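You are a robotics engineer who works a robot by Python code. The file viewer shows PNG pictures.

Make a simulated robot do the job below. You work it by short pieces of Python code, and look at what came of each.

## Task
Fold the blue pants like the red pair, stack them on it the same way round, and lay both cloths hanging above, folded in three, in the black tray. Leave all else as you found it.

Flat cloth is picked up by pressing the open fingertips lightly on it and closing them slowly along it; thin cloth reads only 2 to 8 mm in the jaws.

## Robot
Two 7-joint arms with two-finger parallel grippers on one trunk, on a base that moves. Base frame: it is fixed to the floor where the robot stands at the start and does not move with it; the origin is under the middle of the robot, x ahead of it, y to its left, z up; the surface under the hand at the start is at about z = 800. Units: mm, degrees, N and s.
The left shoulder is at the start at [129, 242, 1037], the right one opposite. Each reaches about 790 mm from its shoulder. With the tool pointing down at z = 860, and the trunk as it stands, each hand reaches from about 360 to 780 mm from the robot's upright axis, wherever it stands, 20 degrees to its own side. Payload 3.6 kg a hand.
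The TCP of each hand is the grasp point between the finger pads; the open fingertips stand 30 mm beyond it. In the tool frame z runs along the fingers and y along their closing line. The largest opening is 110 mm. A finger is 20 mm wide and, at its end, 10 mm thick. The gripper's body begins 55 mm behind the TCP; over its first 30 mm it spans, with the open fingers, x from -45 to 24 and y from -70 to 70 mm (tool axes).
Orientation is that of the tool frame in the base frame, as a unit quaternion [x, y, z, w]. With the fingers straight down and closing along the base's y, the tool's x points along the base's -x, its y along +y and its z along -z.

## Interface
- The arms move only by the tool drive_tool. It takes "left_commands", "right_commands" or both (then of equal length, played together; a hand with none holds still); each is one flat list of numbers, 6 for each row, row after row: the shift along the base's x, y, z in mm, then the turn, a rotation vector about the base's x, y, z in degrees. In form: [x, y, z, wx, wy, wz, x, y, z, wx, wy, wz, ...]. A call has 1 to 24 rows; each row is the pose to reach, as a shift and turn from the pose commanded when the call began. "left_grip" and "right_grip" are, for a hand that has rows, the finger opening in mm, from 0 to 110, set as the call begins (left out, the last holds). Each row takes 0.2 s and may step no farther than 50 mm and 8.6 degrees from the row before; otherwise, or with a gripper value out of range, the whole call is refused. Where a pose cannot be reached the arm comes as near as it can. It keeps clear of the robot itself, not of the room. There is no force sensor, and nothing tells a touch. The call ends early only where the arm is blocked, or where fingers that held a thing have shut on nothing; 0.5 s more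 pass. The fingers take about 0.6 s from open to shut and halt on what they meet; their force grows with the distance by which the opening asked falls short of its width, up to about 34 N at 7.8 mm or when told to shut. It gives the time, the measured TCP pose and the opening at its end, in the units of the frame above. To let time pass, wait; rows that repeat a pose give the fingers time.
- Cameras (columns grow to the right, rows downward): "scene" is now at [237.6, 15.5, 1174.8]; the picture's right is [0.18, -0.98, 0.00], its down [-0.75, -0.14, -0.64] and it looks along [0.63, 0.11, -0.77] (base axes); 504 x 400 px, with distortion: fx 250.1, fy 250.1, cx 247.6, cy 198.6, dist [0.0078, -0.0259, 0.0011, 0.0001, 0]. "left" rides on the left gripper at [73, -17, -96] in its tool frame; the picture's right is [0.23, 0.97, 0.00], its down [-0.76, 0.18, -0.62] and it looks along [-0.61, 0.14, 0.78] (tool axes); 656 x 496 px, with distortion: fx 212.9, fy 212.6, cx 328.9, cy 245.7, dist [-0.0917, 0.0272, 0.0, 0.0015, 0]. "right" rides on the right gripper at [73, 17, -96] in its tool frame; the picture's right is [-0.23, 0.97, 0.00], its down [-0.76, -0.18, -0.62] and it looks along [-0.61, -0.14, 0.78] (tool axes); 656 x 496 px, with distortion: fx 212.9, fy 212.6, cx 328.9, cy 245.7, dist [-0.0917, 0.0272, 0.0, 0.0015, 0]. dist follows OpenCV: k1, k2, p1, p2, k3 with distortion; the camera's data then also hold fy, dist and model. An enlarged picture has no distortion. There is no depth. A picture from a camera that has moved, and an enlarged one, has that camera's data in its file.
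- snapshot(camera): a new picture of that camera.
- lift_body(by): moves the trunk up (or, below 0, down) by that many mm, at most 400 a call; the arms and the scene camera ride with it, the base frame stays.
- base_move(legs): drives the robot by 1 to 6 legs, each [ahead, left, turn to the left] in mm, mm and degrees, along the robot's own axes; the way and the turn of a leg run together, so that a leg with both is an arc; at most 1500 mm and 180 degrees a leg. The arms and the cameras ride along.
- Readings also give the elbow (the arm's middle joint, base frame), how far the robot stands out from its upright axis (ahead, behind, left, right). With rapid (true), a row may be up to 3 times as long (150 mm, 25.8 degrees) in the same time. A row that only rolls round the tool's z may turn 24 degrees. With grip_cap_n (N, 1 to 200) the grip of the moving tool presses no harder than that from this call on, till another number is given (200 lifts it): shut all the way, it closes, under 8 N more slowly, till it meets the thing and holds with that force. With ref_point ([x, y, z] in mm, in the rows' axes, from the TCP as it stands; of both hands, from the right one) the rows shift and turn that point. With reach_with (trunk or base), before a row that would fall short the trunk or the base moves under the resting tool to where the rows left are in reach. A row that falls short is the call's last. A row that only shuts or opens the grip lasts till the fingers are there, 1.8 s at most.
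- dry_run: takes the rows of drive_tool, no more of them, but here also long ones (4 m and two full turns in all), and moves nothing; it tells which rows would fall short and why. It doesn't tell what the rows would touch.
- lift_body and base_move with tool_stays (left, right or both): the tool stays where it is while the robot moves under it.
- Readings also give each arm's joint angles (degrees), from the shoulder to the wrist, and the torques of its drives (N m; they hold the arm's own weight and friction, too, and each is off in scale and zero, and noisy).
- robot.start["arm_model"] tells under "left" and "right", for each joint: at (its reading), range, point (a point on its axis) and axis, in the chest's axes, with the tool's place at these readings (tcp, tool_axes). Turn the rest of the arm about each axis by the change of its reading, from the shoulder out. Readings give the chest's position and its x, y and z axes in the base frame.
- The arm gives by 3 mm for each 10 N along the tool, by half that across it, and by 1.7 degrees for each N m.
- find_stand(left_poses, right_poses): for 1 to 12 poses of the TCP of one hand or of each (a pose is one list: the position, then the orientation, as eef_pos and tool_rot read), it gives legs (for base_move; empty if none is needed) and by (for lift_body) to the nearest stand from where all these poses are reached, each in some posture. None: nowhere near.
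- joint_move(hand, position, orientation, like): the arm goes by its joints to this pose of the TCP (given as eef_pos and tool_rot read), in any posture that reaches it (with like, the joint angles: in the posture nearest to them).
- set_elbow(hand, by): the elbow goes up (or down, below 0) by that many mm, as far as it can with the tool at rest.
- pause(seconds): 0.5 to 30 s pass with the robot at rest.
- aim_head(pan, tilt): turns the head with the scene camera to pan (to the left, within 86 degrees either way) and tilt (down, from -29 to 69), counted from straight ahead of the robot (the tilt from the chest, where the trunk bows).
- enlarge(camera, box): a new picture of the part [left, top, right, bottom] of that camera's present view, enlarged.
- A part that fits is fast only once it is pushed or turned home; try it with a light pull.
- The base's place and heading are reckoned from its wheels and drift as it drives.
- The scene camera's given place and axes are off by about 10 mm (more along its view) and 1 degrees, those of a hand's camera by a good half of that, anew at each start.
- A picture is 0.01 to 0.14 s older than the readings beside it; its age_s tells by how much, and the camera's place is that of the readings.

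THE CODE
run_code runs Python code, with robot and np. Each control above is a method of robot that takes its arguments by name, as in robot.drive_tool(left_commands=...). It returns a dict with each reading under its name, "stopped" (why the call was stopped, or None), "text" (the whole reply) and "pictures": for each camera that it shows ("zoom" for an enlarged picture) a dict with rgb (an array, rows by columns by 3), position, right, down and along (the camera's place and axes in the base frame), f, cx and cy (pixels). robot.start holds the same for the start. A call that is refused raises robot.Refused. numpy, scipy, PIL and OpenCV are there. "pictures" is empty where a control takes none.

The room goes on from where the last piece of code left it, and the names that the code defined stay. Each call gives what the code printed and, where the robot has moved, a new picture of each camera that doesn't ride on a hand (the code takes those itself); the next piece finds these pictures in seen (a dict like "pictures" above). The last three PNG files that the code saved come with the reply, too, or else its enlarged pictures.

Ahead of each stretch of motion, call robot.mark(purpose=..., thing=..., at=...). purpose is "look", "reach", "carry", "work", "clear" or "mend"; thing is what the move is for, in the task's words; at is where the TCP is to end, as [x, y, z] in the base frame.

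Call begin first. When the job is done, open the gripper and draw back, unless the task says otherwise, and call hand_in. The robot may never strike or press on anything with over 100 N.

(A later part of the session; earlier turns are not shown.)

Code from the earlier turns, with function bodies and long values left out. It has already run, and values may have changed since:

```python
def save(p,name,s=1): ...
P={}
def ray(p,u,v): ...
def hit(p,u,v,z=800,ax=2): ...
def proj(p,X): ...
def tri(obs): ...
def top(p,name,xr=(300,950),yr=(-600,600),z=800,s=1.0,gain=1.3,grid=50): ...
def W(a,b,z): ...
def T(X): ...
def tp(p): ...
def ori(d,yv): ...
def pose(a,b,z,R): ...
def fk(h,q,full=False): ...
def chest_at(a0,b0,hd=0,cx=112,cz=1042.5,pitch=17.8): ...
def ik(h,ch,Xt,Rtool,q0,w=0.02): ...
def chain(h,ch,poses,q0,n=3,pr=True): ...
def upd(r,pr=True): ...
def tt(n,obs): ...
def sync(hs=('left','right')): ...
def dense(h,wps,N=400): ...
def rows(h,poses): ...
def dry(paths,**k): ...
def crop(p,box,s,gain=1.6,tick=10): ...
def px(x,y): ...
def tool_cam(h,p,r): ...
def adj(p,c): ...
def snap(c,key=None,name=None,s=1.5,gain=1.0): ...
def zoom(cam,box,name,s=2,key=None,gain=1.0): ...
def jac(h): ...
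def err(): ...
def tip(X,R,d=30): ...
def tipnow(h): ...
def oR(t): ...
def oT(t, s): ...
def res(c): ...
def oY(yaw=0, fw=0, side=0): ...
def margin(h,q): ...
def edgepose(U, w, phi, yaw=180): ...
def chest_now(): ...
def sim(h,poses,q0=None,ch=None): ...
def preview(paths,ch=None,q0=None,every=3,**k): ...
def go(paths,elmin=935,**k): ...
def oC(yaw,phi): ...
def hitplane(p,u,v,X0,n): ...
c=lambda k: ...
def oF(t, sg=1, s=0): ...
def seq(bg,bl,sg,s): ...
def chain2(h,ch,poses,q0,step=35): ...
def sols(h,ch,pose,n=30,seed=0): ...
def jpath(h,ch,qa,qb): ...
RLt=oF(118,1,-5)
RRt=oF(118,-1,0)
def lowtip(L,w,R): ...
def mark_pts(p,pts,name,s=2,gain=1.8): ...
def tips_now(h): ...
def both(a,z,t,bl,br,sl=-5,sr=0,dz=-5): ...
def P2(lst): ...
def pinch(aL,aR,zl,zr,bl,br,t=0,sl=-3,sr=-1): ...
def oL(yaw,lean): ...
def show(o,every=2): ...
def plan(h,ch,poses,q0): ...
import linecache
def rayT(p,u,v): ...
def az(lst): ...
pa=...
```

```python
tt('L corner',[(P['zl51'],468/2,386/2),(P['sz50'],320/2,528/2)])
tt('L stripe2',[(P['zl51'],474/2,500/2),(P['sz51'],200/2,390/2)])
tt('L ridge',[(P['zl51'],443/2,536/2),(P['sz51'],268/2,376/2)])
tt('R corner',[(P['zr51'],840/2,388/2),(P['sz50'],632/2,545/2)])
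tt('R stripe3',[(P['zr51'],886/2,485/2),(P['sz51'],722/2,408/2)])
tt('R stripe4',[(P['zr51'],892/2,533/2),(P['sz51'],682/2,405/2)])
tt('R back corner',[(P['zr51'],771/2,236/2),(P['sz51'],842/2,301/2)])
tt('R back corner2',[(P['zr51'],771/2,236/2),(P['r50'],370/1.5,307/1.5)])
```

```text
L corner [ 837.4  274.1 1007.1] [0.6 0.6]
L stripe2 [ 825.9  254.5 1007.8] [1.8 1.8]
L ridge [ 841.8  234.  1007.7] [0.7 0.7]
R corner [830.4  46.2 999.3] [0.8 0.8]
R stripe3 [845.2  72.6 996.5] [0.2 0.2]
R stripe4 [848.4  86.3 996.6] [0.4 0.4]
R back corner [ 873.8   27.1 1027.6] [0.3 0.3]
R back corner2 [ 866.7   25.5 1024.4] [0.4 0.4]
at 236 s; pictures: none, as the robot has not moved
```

```python
go({'left':[lowtip([846,252,1001],70,RLt)],'right':[lowtip([860,68,991],70,RRt)]},step=20)
zoom('left',[200,60,500,320],'b.png',2,'zl52',1.6);zoom('right',[170,60,470,320],'c.png',2,'zr52',1.6)
tt('L corner',[(P['zl51'],468/2,386/2),(P['sz50'],320/2,528/2)])
```

```text
t 238.3 stopped: None base [ 62.6 158. ] 0.0 chest [ 179.1  163.  1040.4] pitch 18.0
  left [ 802.9  254.  1018.2] z [0.88, -0.09, 0.47] y [-0.47, 0.0, 0.88] grip 69.8 q [93.0, 25.0, -88.0, 89.0, -26.0, -76.0, 40.0] el [481. 513. 960.]
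  right [ 816.9   67.3 1007.4] z [0.88, 0.0, 0.47] y [0.47, -0.0, -0.88] grip 69.8 q [109.0, 20.0, -113.0, 83.0, -5.0, -94.0, 61.0] el [ 501. -158. 1027.]
L corner [ 837.4  274.1 1007.1] [0.6 0.6]
at 238 s; pictures: scene, b.png, c.png
```

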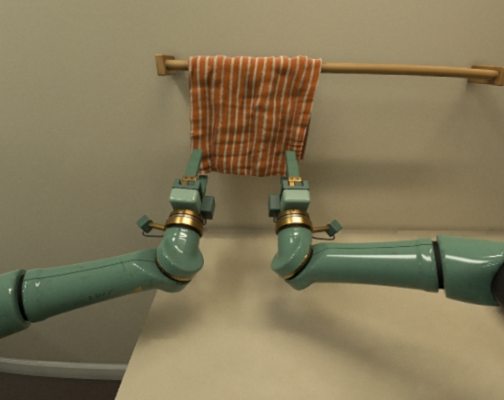

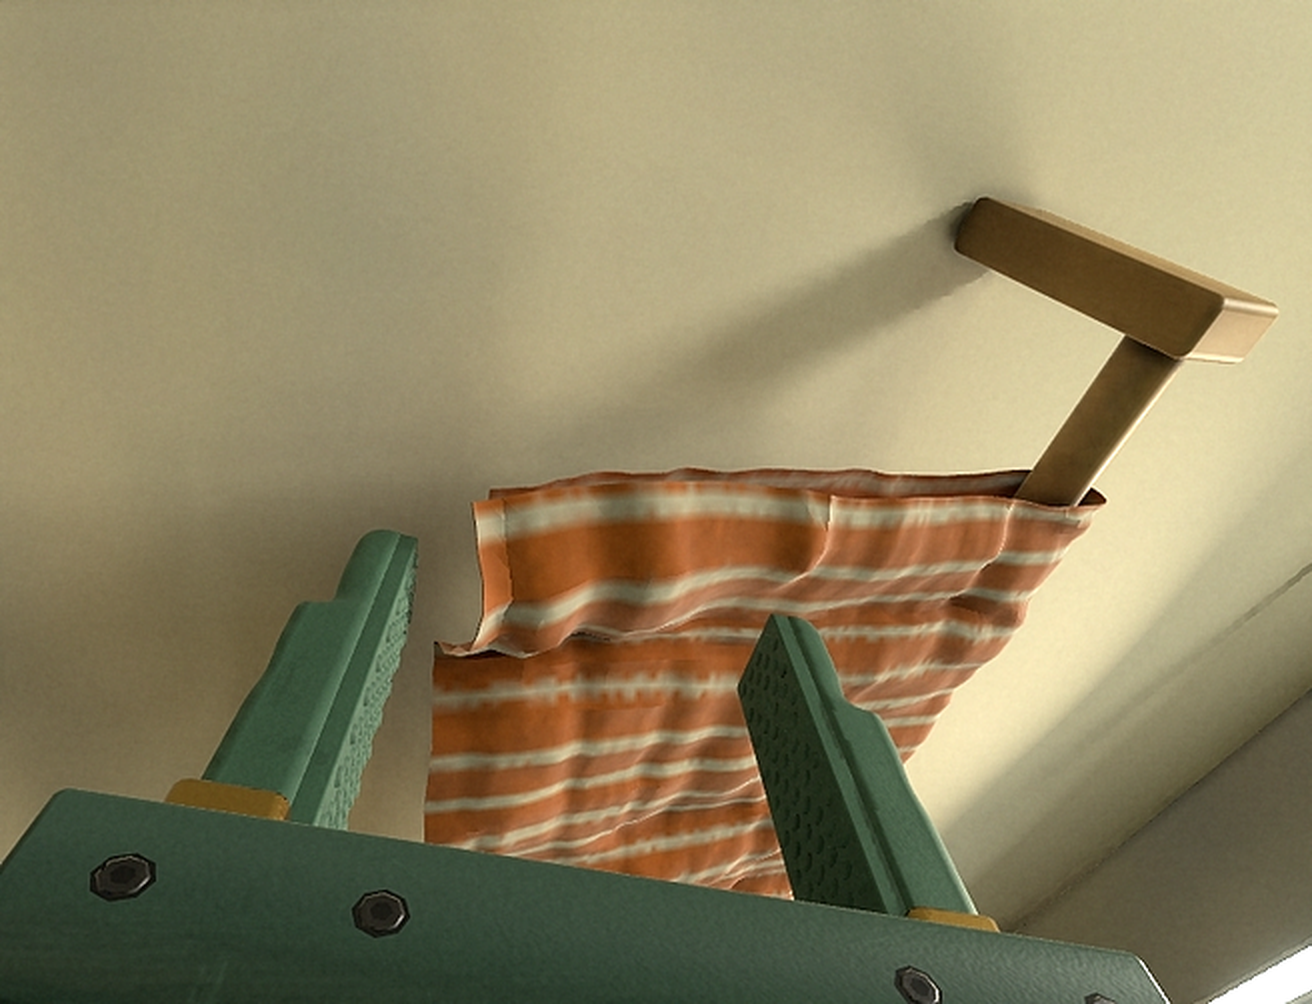

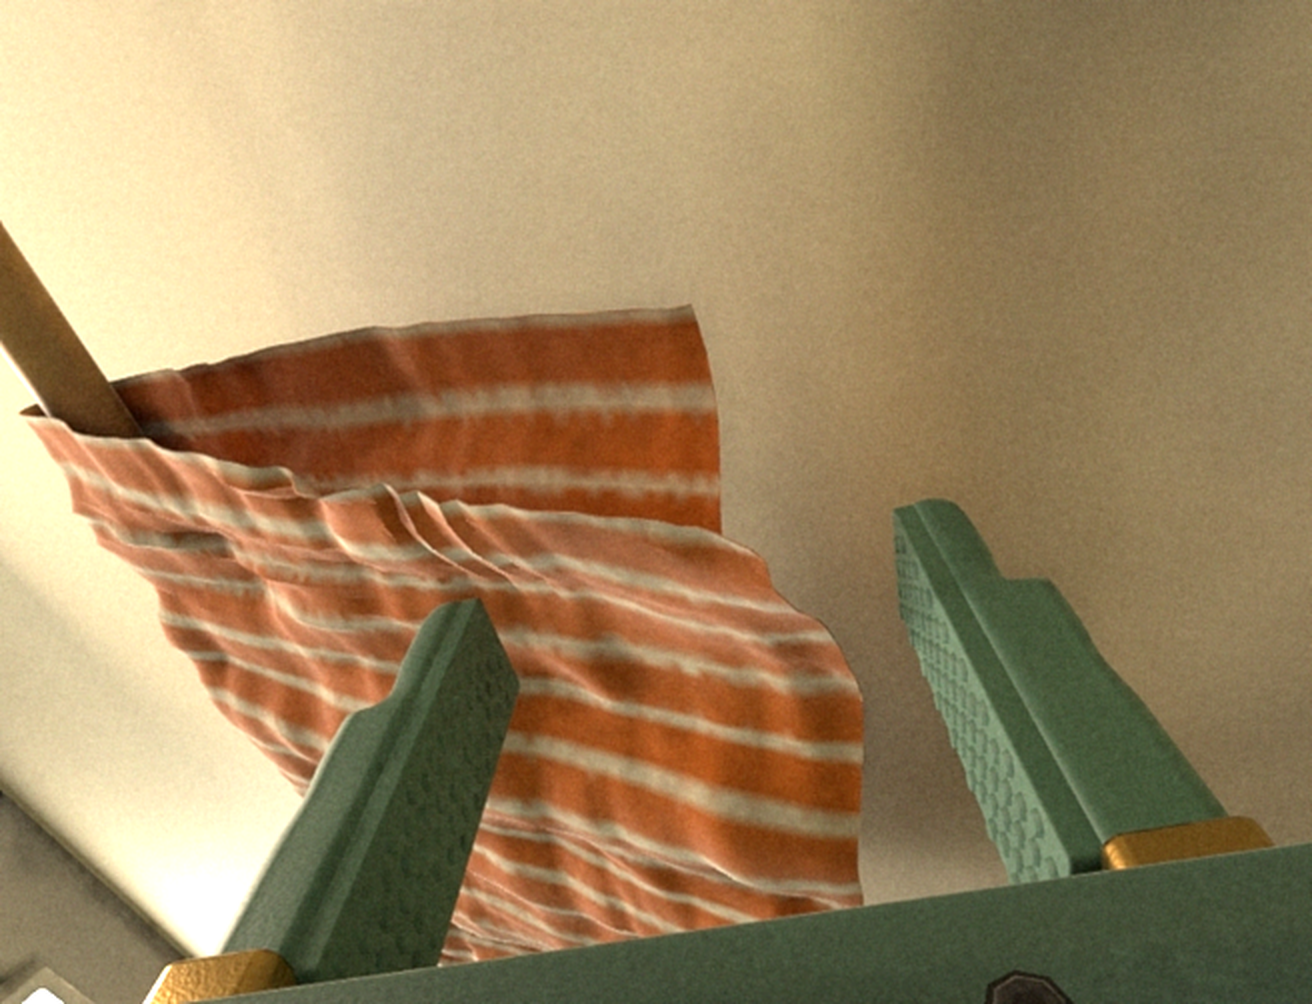

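```python
tt('L corner',[(P['zl51'],468/2,386/2),(P['zl52'],472/2,503/2)])
tt('L stripe2',[(P['zl51'],471/2,503/2),(P['zl52'],480/2,625/2)])
tt('L ridge',[(P['zl51'],443/2,536/2),(P['zl52'],435/2,645/2)])
tt('L back corner',[(P['zl52'],489/2,490/2),(P['zl51'],480/2,388/2)])
tt('R corner',[(P['zr51'],840/2,388/2),(P['zr52'],763/2,556/2)])
tt('R stripe2',[(P['zr51'],862/2,448/2),(P['zr52'],792/2,607/2)])
tt('R stripe3',[(P['zr51'],886/2,485/2),(P['zr52'],831/2,637/2)])
tt('R stripe4',[(P['zr51'],892/2,533/2),(P['zr52'],860/2,688/2)])
tt('R back corner',[(P['zr51'],771/2,236/2),(P['zr52'],691/2,305/2)])
```

```text
L corner [ 825.3  278.9 1002.3] [0.9 0.9]
L stripe2 [ 831.4  249.  1010.2] [1.4 1.4]
L ridge [ 852.9  225.9 1012.5] [0.3 0.3]
L back corner [ 839.5  272.6 1011.7] [1.1 1.1]
R corner [818.4  43.4 993.3] [1.1 1.1]
R stripe2 [829.1  57.9 995.2] [0. 0.]
R stripe3 [840.1  70.4 994.8] [0.1 0.1]
R stripe4 [846.3  85.  994.9] [1.2 1.2]
R back corner [ 874.    27.6 1027.4] [0.9 0.9]
at 238 s; pictures: none, as the robot has not moved
```

```python
for a in (835,845,855,865,875,885):
    print(np.round(hitplane(P['zl52'],489/2,490/2,np.array([a,0,0.]),np.array([1.,0,0]))))
zoom('left',[280,165,380,245],'b.png',2,'zl53',1.8)
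zoom('right',[300,150,460,320],'c.png',2,'zr53',1.8)
```

```text
[ 835.  275. 1011.]
[ 845.  269. 1016.]
[ 855.  263. 1021.]
[ 865.  258. 1026.]
[ 875.  252. 1031.]
[ 885.  246. 1036.]
at 238 s; pictures: b.png, c.png
```

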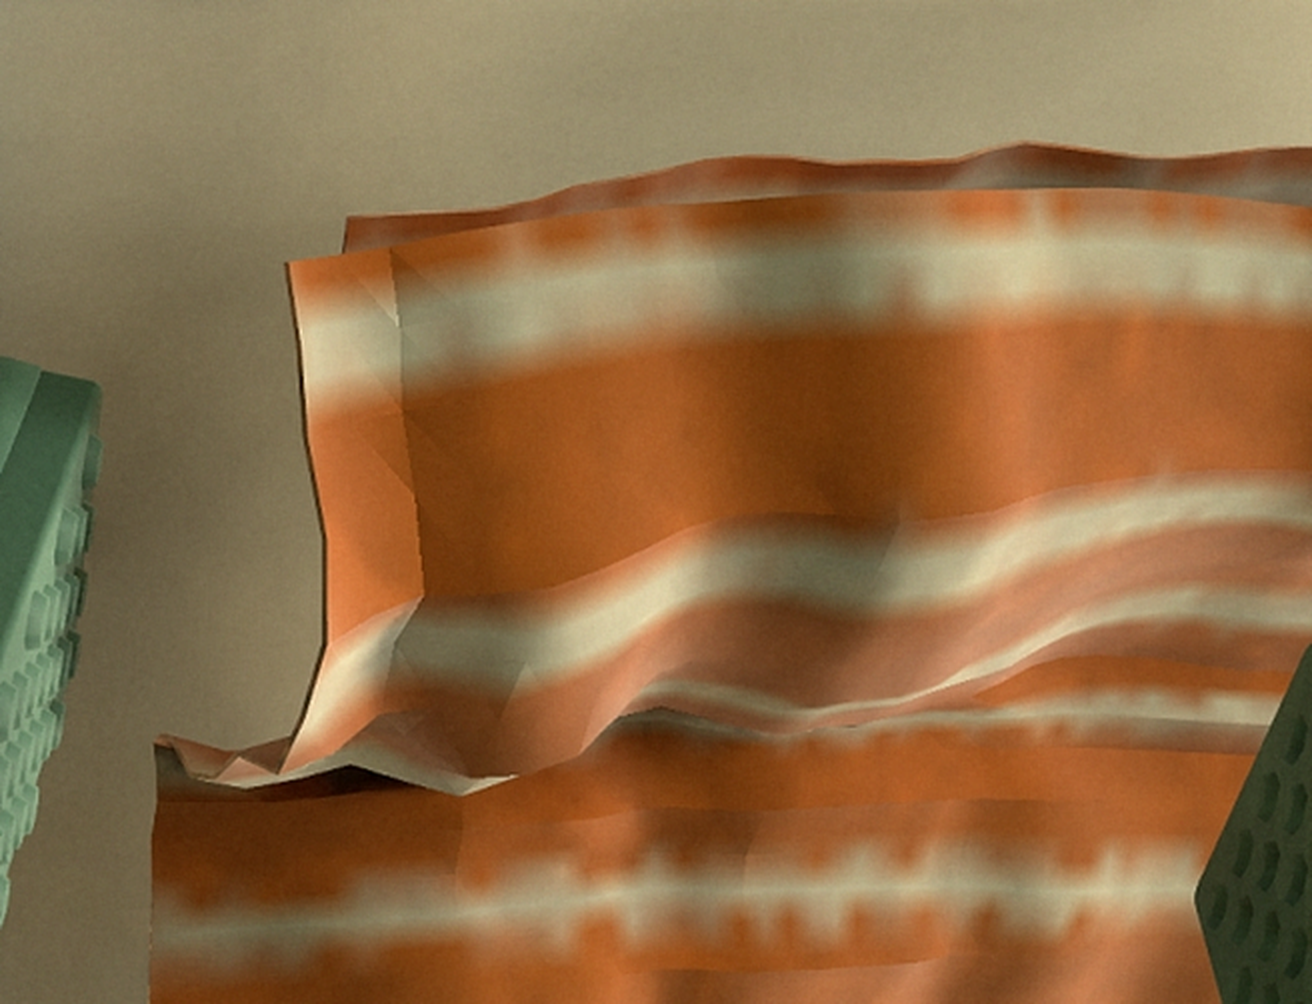

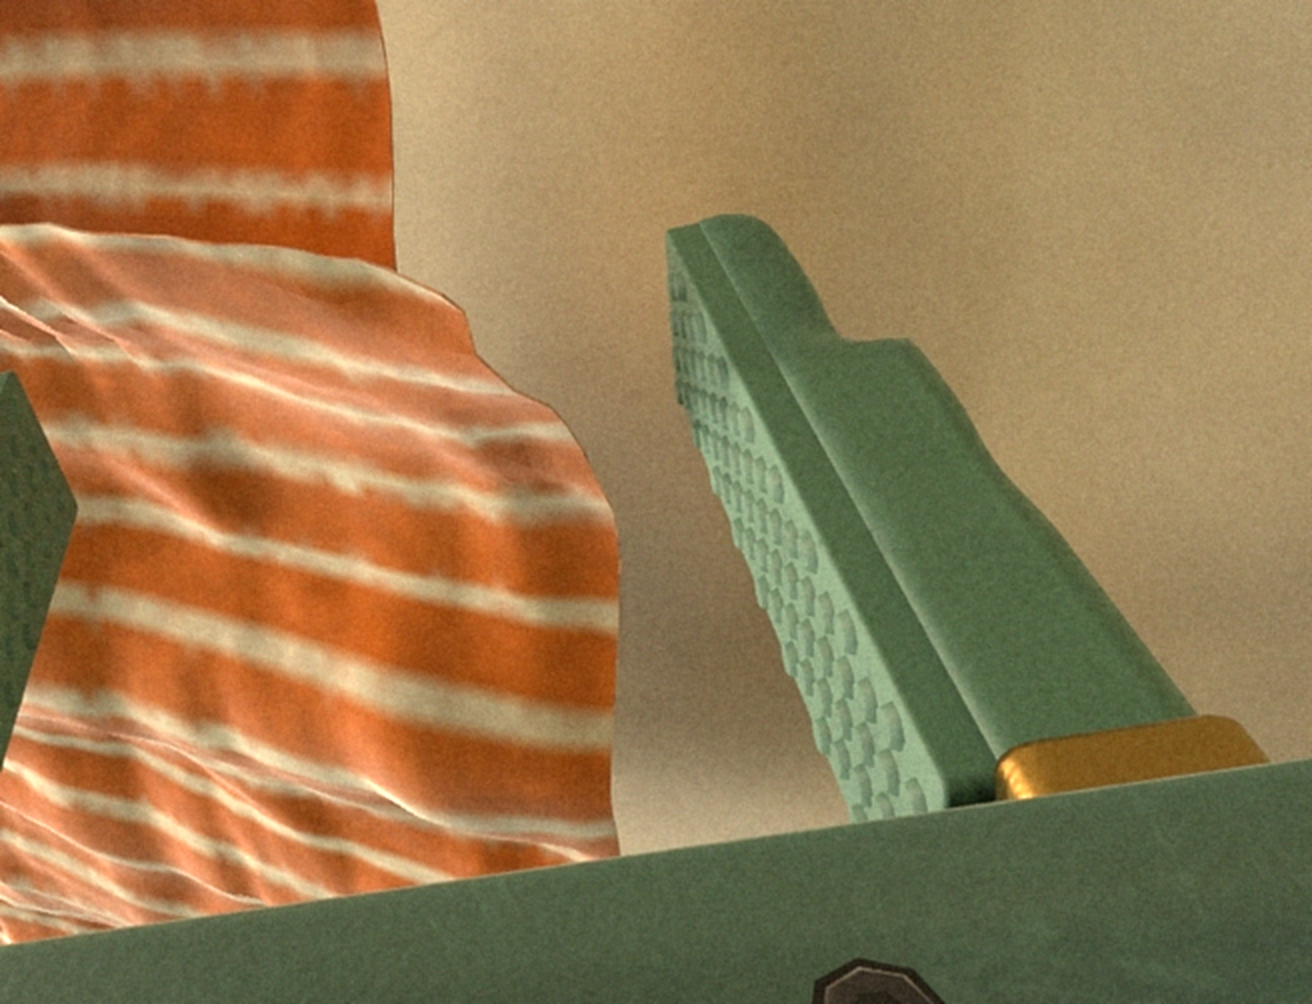

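```python
LL,LR=np.array([849,253,1022.]),np.array([859,68,1011.])
go({'left':[lowtip(LL,70,RLt)],'right':[lowtip(LR,70,RRt)]},step=10,pr=False)
go({'left':[lowtip(LL,40,RLt)],'right':[lowtip(LR,40,RRt)]},n=2,grip={'left':40,'right':40},check=False,pr=False)
zoom('left',[230,120,470,300],'a.png',s=1.4,gain=1.8)
go({'left':[lowtip(LL,2,RLt)],'right':[lowtip(LR,2,RRt)]},n=3,hold=2,grip={'left':0,'right':0},check=False,extra={'grip_cap_n':30})
zoom('left',[230,120,470,300],'b.png',s=2,gain=1.8);zoom('right',[200,120,440,300],'c.png',s=2,gain=1.8);
```

```text
t 242.2 stopped: None base [ 62.6 158. ] 0.0 chest [ 178.9  163.2 1040.8] pitch 17.9
  left [ 821.2  255.2 1009.2] z [0.88, -0.08, 0.46] y [-0.47, -0.0, 0.88] grip 1.5 q [94.0, 24.0, -89.0, 83.0, -28.0, -74.0, 43.0] el [485. 504. 961.]
  right [831.4  68.3 998. ] z [0.89, 0.0, 0.46] y [0.46, 0.0, -0.89] grip 1.5 q [108.0, 18.0, -114.0, 78.0, -6.0, -92.0, 63.0] el [ 503. -147. 1022.]
at 242 s; pictures: scene, a.png, b.png, c.png
```

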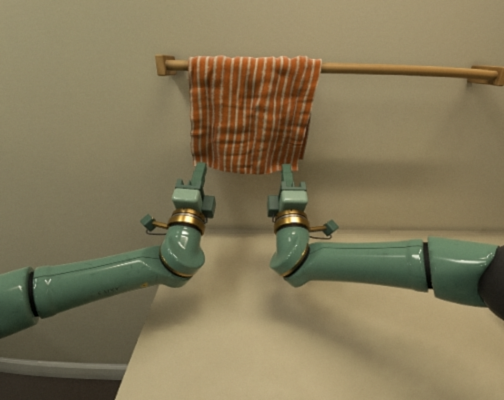

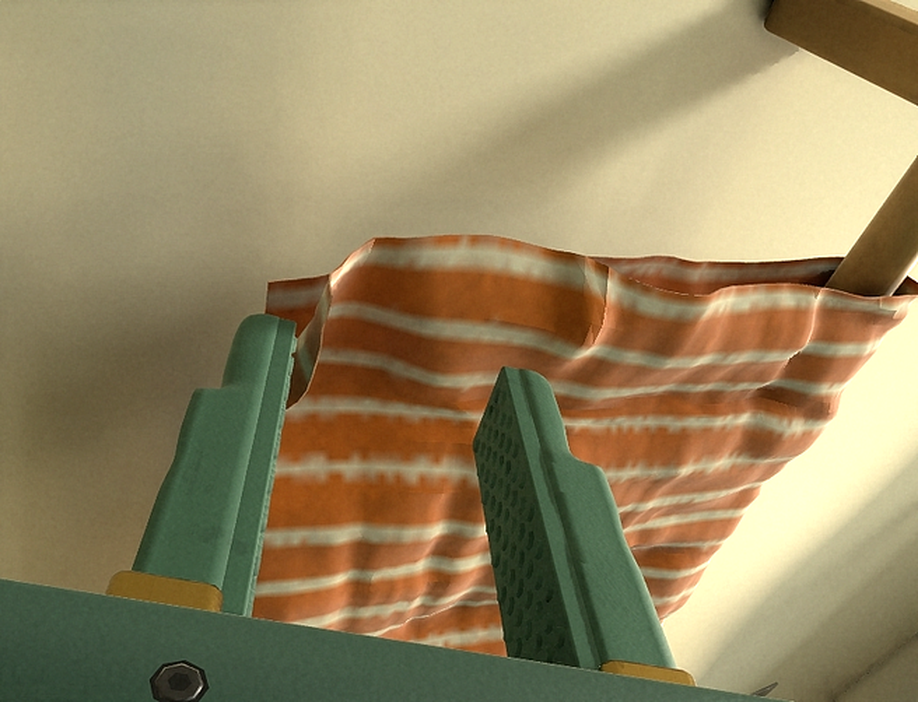

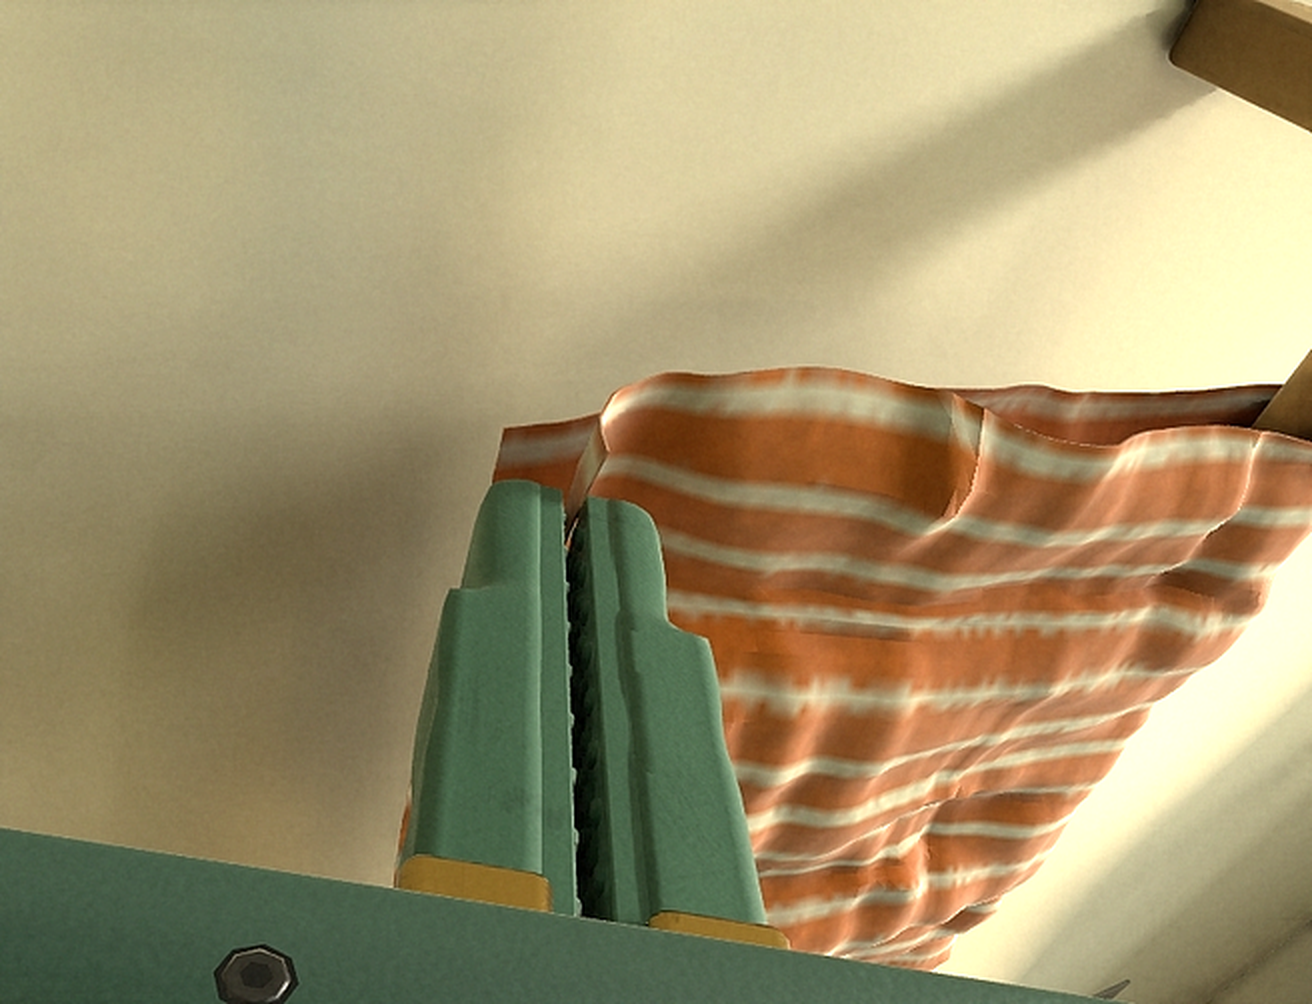

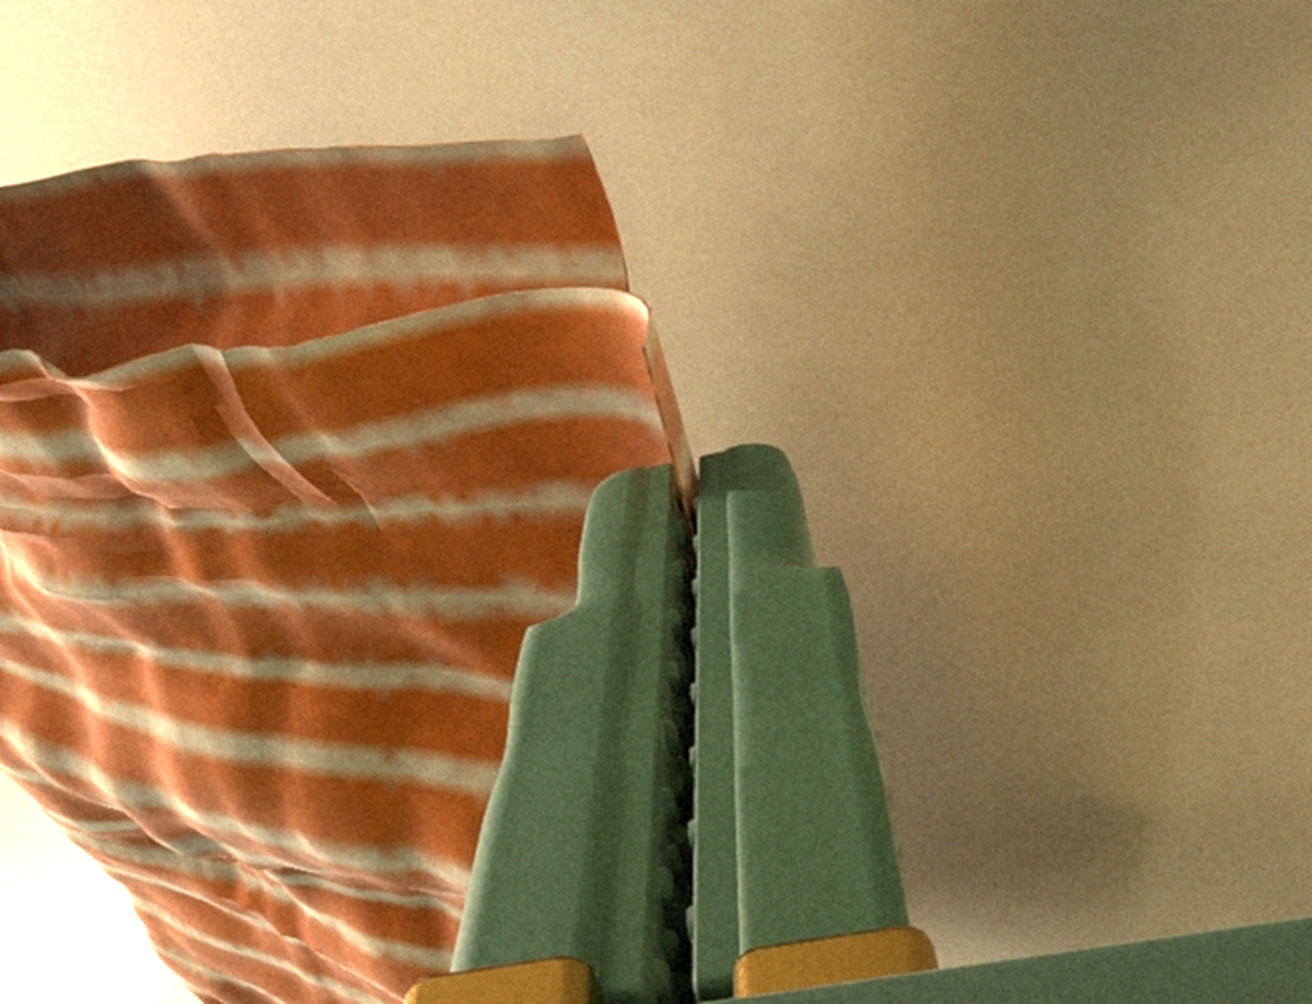

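```python
pa=P2([(800,1050,116,253,67),(735,1160,112,254,66),(700,1320,110,255,65),(672,1475,110,255,65)])
preview(pa,every=5);dry(pa)
robot.mark(purpose='carry',thing='orange striped cloth',at=list(W(645,160,1465)))
go(pa)
snap('scene','s54','a.png',2);snap('left','l54','b.png');snap('right','r54','c.png');
```

```text
left 5 [ 718.  256. 1121.] err 0 [101.  33. -79. 115.   2. -88.  21.] el [ 473.  550. 1005.] wr [ 544.  273. 1047.]
  left 10 [ 674.  258. 1301.] err 0 [121.  29. -65. 112.  35. -93.   5.] el [ 472.  534. 1111.] wr [ 496.  274. 1236.]
  left 15 [ 644.  258. 1465.] err 0 [140.  20. -59.  88.  50. -88. -11.] el [ 443.  490. 1209.] wr [ 466.  274. 1400.]
  right 5 [ 720.   66. 1116.] err 0 [ 120.   31. -102.  114.   16. -104.   45.] el [ 477. -212. 1086.] wr [ 545.   66. 1042.]
  right 10 [ 676.   65. 1296.] err 0 [140.  31. -88. 112.  42. -97.  26.] el [ 438. -215. 1184.] wr [ 497.   65. 1230.]
  right 15 [ 646.   65. 1460.] err 0 [154.  24. -81.  88.  57. -85.   4.] el [ 399. -178. 1254.] wr [ 467.   65. 1395.]
15 rows: every row is in reach
t 245.7 stopped: None base [ 62.6 158. ] 0.0 chest [ 178.5  163.1 1041.5] pitch 17.9
  left [ 643.7  256.7 1465.6] z [0.94, -0.08, 0.34] y [-0.34, 0.0, 0.94] grip 1.5 q [140.0, 20.0, -58.0, 88.0, 50.0, -88.0, -12.0] el [ 445.  488. 1208.]
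  right [ 645.2   65.4 1460.4] z [0.94, -0.01, 0.34] y [0.34, 0.0, -0.94] grip 1.5 q [152.0, 23.0, -77.0, 88.0, 56.0, -88.0, 3.0] el [ 406. -175. 1248.]
at 246 s; pictures: scene, a.png, b.png, c.png
```

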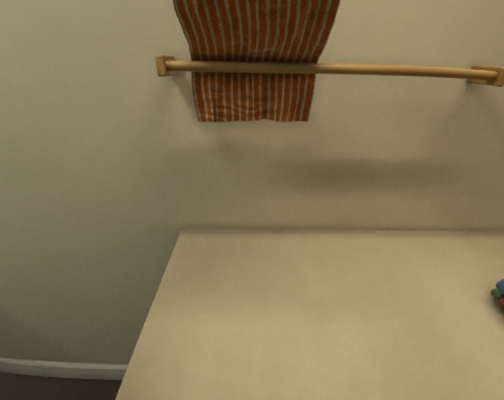

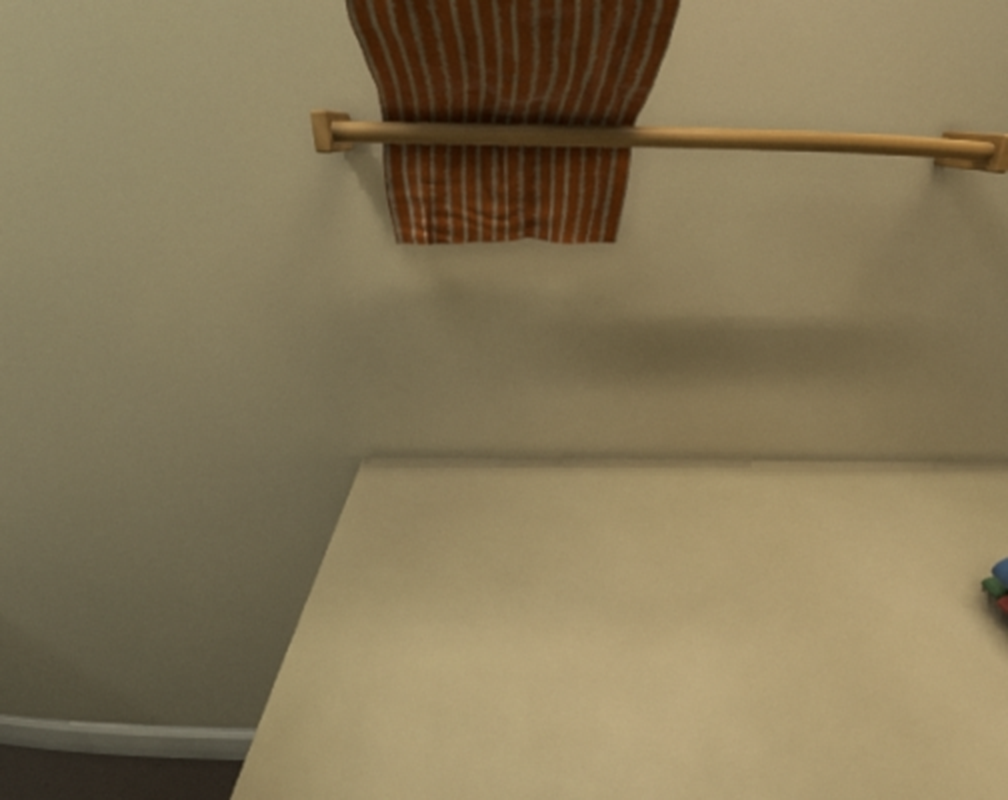

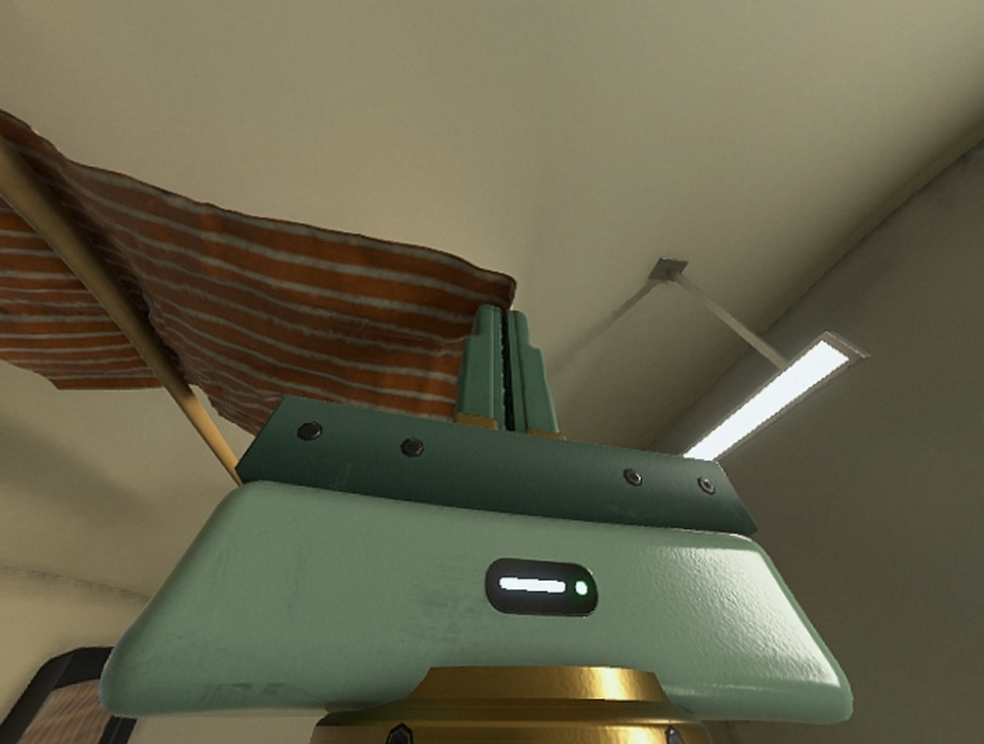

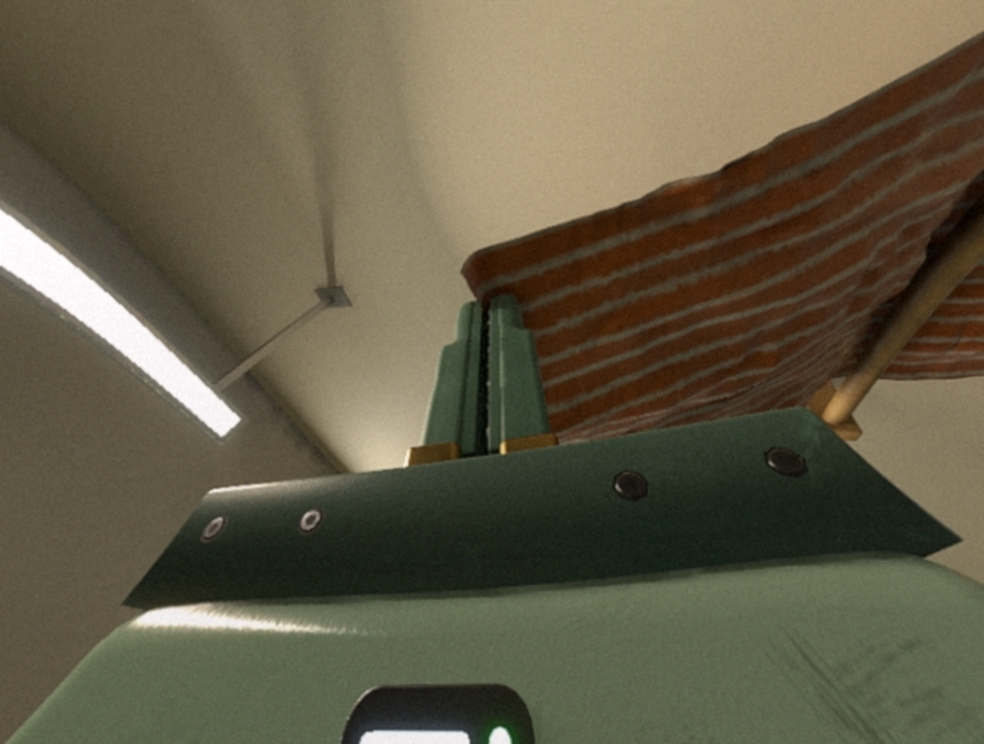

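```python
pa=P2([(660,1570,112,255,65)])
go(pa,step=30)
snap('scene','s55','a.png',2);snap('left','l55','b.png');
```

```text
t 247.7 stopped: None base [ 62.6 158. ] 0.0 chest [ 179.2  163.1 1039.7] pitch 18.0
  left [ 631.9  257.5 1559.3] z [0.92, -0.09, 0.37] y [-0.37, 0.0, 0.93] grip 1.5 q [151.0, 11.0, -56.0, 64.0, 52.0, -78.0, -26.0] el [ 412.  443. 1259.]
  right [ 633.9   65.2 1553.6] z [0.93, 0.0, 0.37] y [0.37, 0.0, -0.93] grip 1.5 q [156.0, 13.0, -67.0, 65.0, 54.0, -80.0, -17.0] el [ 397. -124. 1272.]
at 249 s; pictures: scene, a.png, b.png
```

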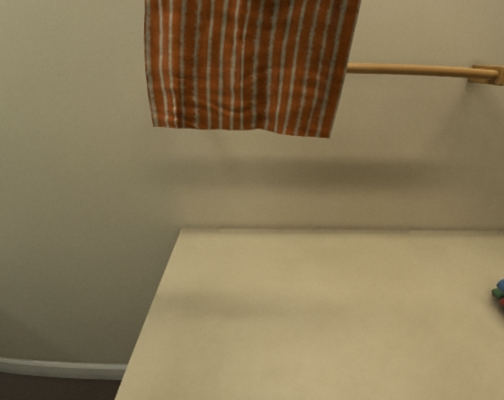

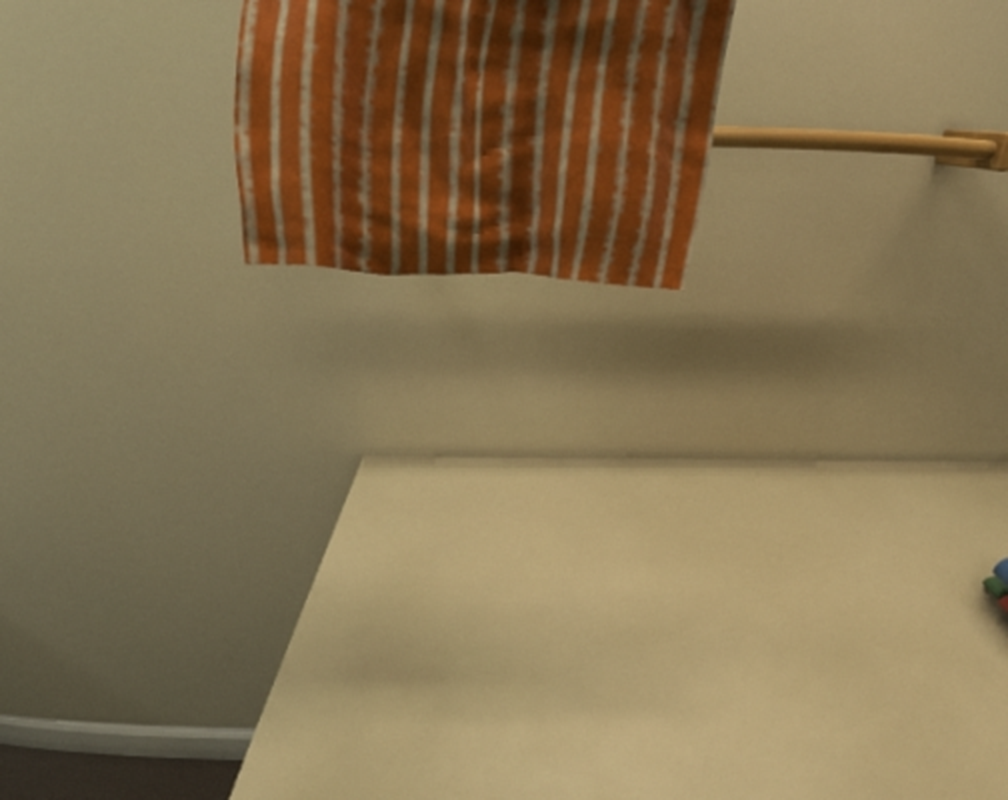

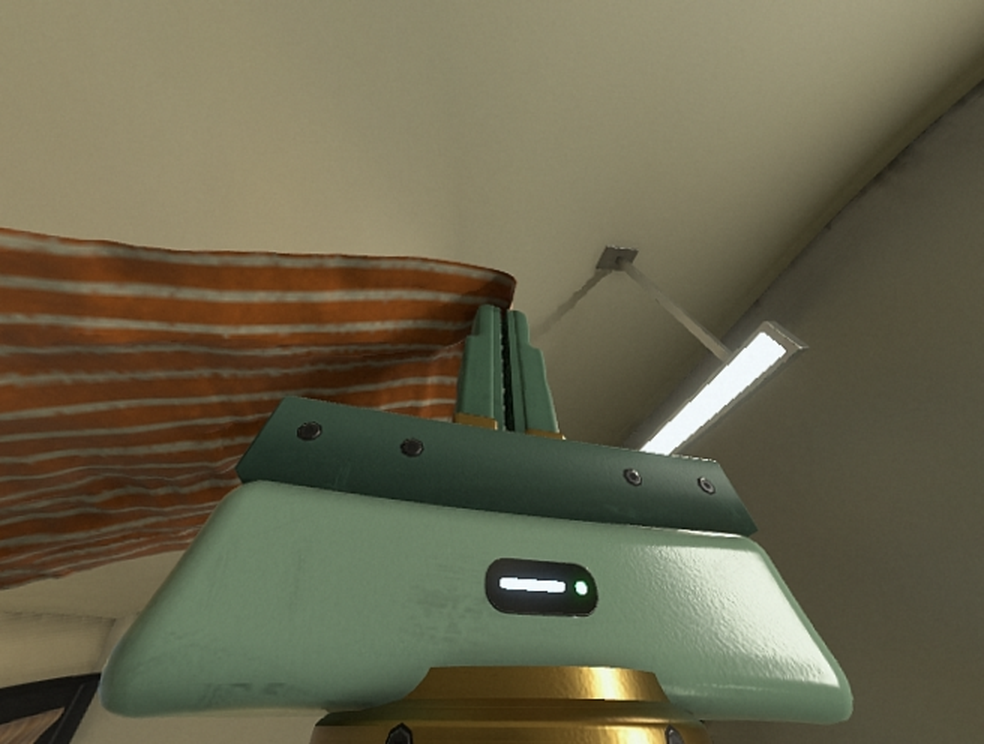

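```python
for a in (620,640,660,680):
    print(a,[np.round(hitplane(P['s55'],u/2,v/2,np.array([a,0,0.]),np.array([1.,0,0]))) for u,v in [(247,264),(460,274),(680,290)]])
snap('right','r55','c.png')
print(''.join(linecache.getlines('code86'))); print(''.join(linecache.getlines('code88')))
```

```text
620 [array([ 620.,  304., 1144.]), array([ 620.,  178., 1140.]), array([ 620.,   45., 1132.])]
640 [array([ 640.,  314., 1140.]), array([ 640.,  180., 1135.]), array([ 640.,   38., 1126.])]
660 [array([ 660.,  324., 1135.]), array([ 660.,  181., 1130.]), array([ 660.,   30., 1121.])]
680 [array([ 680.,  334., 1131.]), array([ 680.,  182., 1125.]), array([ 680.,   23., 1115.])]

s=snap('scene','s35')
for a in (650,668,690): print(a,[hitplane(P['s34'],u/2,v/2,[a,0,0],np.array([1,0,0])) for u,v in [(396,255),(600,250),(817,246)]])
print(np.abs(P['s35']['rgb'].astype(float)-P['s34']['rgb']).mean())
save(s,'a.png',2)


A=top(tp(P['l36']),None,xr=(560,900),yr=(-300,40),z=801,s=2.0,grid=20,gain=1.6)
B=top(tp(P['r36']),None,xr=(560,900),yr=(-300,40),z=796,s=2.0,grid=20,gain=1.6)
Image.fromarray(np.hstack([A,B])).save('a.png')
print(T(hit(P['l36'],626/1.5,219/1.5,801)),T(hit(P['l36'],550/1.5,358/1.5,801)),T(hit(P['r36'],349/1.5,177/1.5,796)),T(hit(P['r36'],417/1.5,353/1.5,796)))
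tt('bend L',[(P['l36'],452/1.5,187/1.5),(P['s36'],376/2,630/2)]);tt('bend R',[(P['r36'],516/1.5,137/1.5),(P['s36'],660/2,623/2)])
at 252 s; pictures: c.png
```

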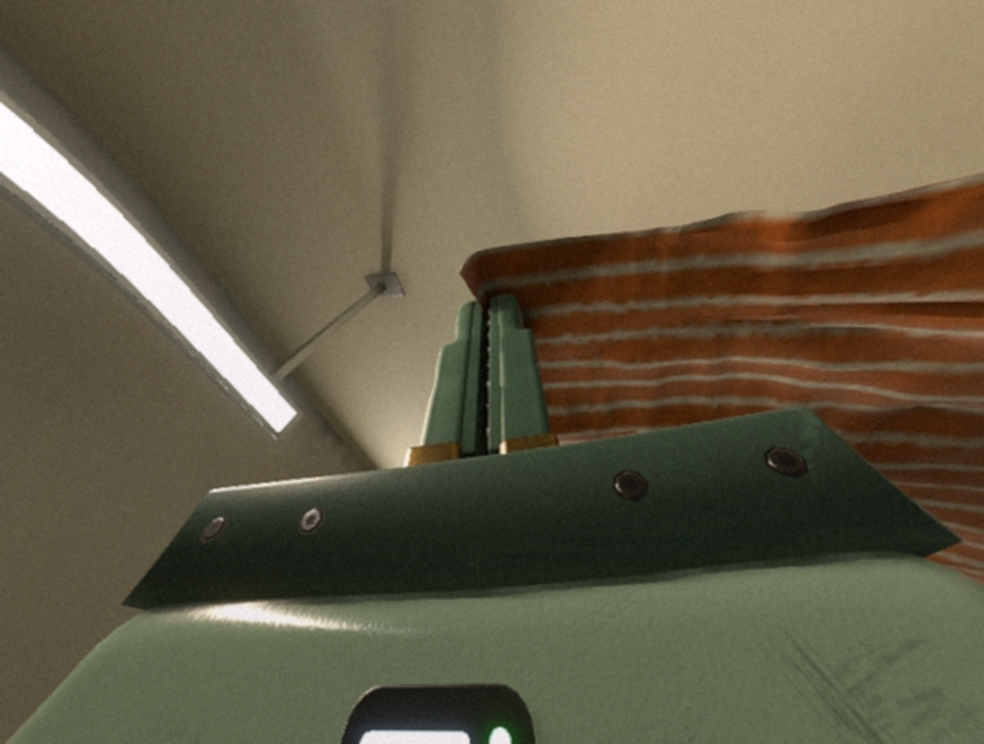

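```python
s=snap('scene','s56','a.png',2)
s=snap('scene','s57')
print(np.abs(P['s57']['rgb'].astype(float)-P['s56']['rgb']).mean())
```

```text
1.06755291005291
at 252 s; pictures: a.png
```

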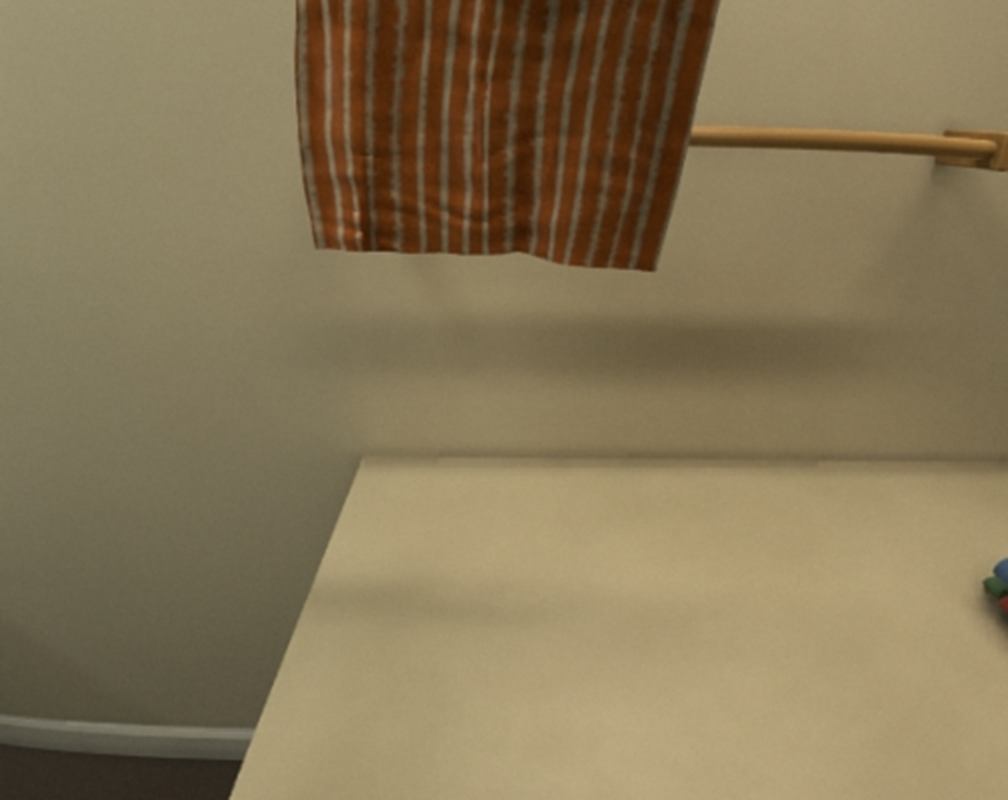

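```python
for a in (650,668,690):
    print(a,[np.round(hitplane(P['s56'],u/2,v/2,np.array([a,0,0.]),np.array([1.,0,0]))) for u,v in [(316,248),(480,254),(655,270)]])
print('brown:',[np.round(hitplane(P['s34'],u/2,v/2,[668,0,0],np.array([1,0,0]))) for u,v in [(396,255),(600,250),(817,246)]])
```

```text
650 [array([ 650.,  272., 1148.]), array([ 650.,  167., 1146.]), array([ 650.,   53., 1137.])]
668 [array([ 668.,  279., 1145.]), array([ 668.,  168., 1142.]), array([ 668.,   47., 1132.])]
690 [array([ 690.,  286., 1140.]), array([ 690.,  168., 1137.]), array([ 690.,   40., 1127.])]
brown: [array([ 668.,  -51., 1141.]), array([ 668., -192., 1146.]), array([ 668., -341., 1151.])]
at 252 s; pictures: none, as the robot has not moved
```

```python
pa=P2([(735,1450,104,252,61),(800,1312,95,249,57),(812,1238,88,248,56),(775,1205,78,248,56),(690,1120,52,248,56),(585,1015,22,248,56)])
preview(pa,every=6,step=30); dry(pa,step=30)
go(pa,step=30)
robot.aim_head(pan=0,tilt=45)
snap('scene','s58','a.png',2);snap('left','l58','b.png');snap('right','r58','c.png');
```

```text
left 6 [ 718.  254. 1422.] err 0 [135.  17. -60.  79.  49. -81. -16.] el [ 462.  473. 1187.] wr [ 533.  271. 1381.]
  left 12 [ 781.  251. 1257.] err 0 [120.  21. -65.  88.  47. -83.  -8.] el [ 488.  494. 1109.] wr [ 591.  267. 1257.]
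  left 18 [ 665.  251. 1137.] err 0 [ 126.   28.  -69.  105.  103. -118.   19.] el [ 469.  525. 1133.] wr [ 517.  267. 1255.]
  left 23 [ 574.  251. 1043.] err 0 [ 129.   31.  -78.  112.  134. -118.   31.] el [ 458.  542. 1140.] wr [ 503.  267. 1218.]
  right 6 [ 719.   60. 1417.] err 0 [142.  20. -72.  79.  52. -83.  -6.] el [ 444. -159. 1210.] wr [ 534.   60. 1376.]
  right 12 [ 783.   56. 1252.] err 0 [128.  25. -77.  89.  51. -84.   2.] el [ 474. -183. 1140.] wr [ 593.   56. 1252.]
  right 18 [ 667.   56. 1132.] err 0 [ 135.   31.  -81.  106.  105. -112.   20.] el [ 449. -212. 1165.] wr [ 518.   56. 1250.]
  right 23 [ 576.   56. 1038.] err 0 [ 137.   33.  -88.  113.  135. -114.   28.] el [ 442. -223. 1168.] wr [ 505.   56. 1214.]
23 rows: every row is in reach
t 256.7 stopped: None base [ 62.6 158. ] 0.0 chest [ 178.6  163.2 1040.7] pitch 17.9
  left [ 572.8  250.6 1043.8] z [0.37, -0.08, -0.93] y [0.93, 0.0, 0.37] grip 1.5 q [128.0, 31.0, -77.0, 112.0, 135.0, -120.0, 33.0] el [ 460.  540. 1137.]
  right [ 574.2   55.8 1037.9] z [0.37, -0.0, -0.93] y [-0.93, -0.0, -0.37] grip 1.5 q [134.0, 33.0, -86.0, 113.0, 135.0, -117.0, 30.0] el [ 445. -223. 1162.]
at 258 s; pictures: scene, a.png, b.png, c.png
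```

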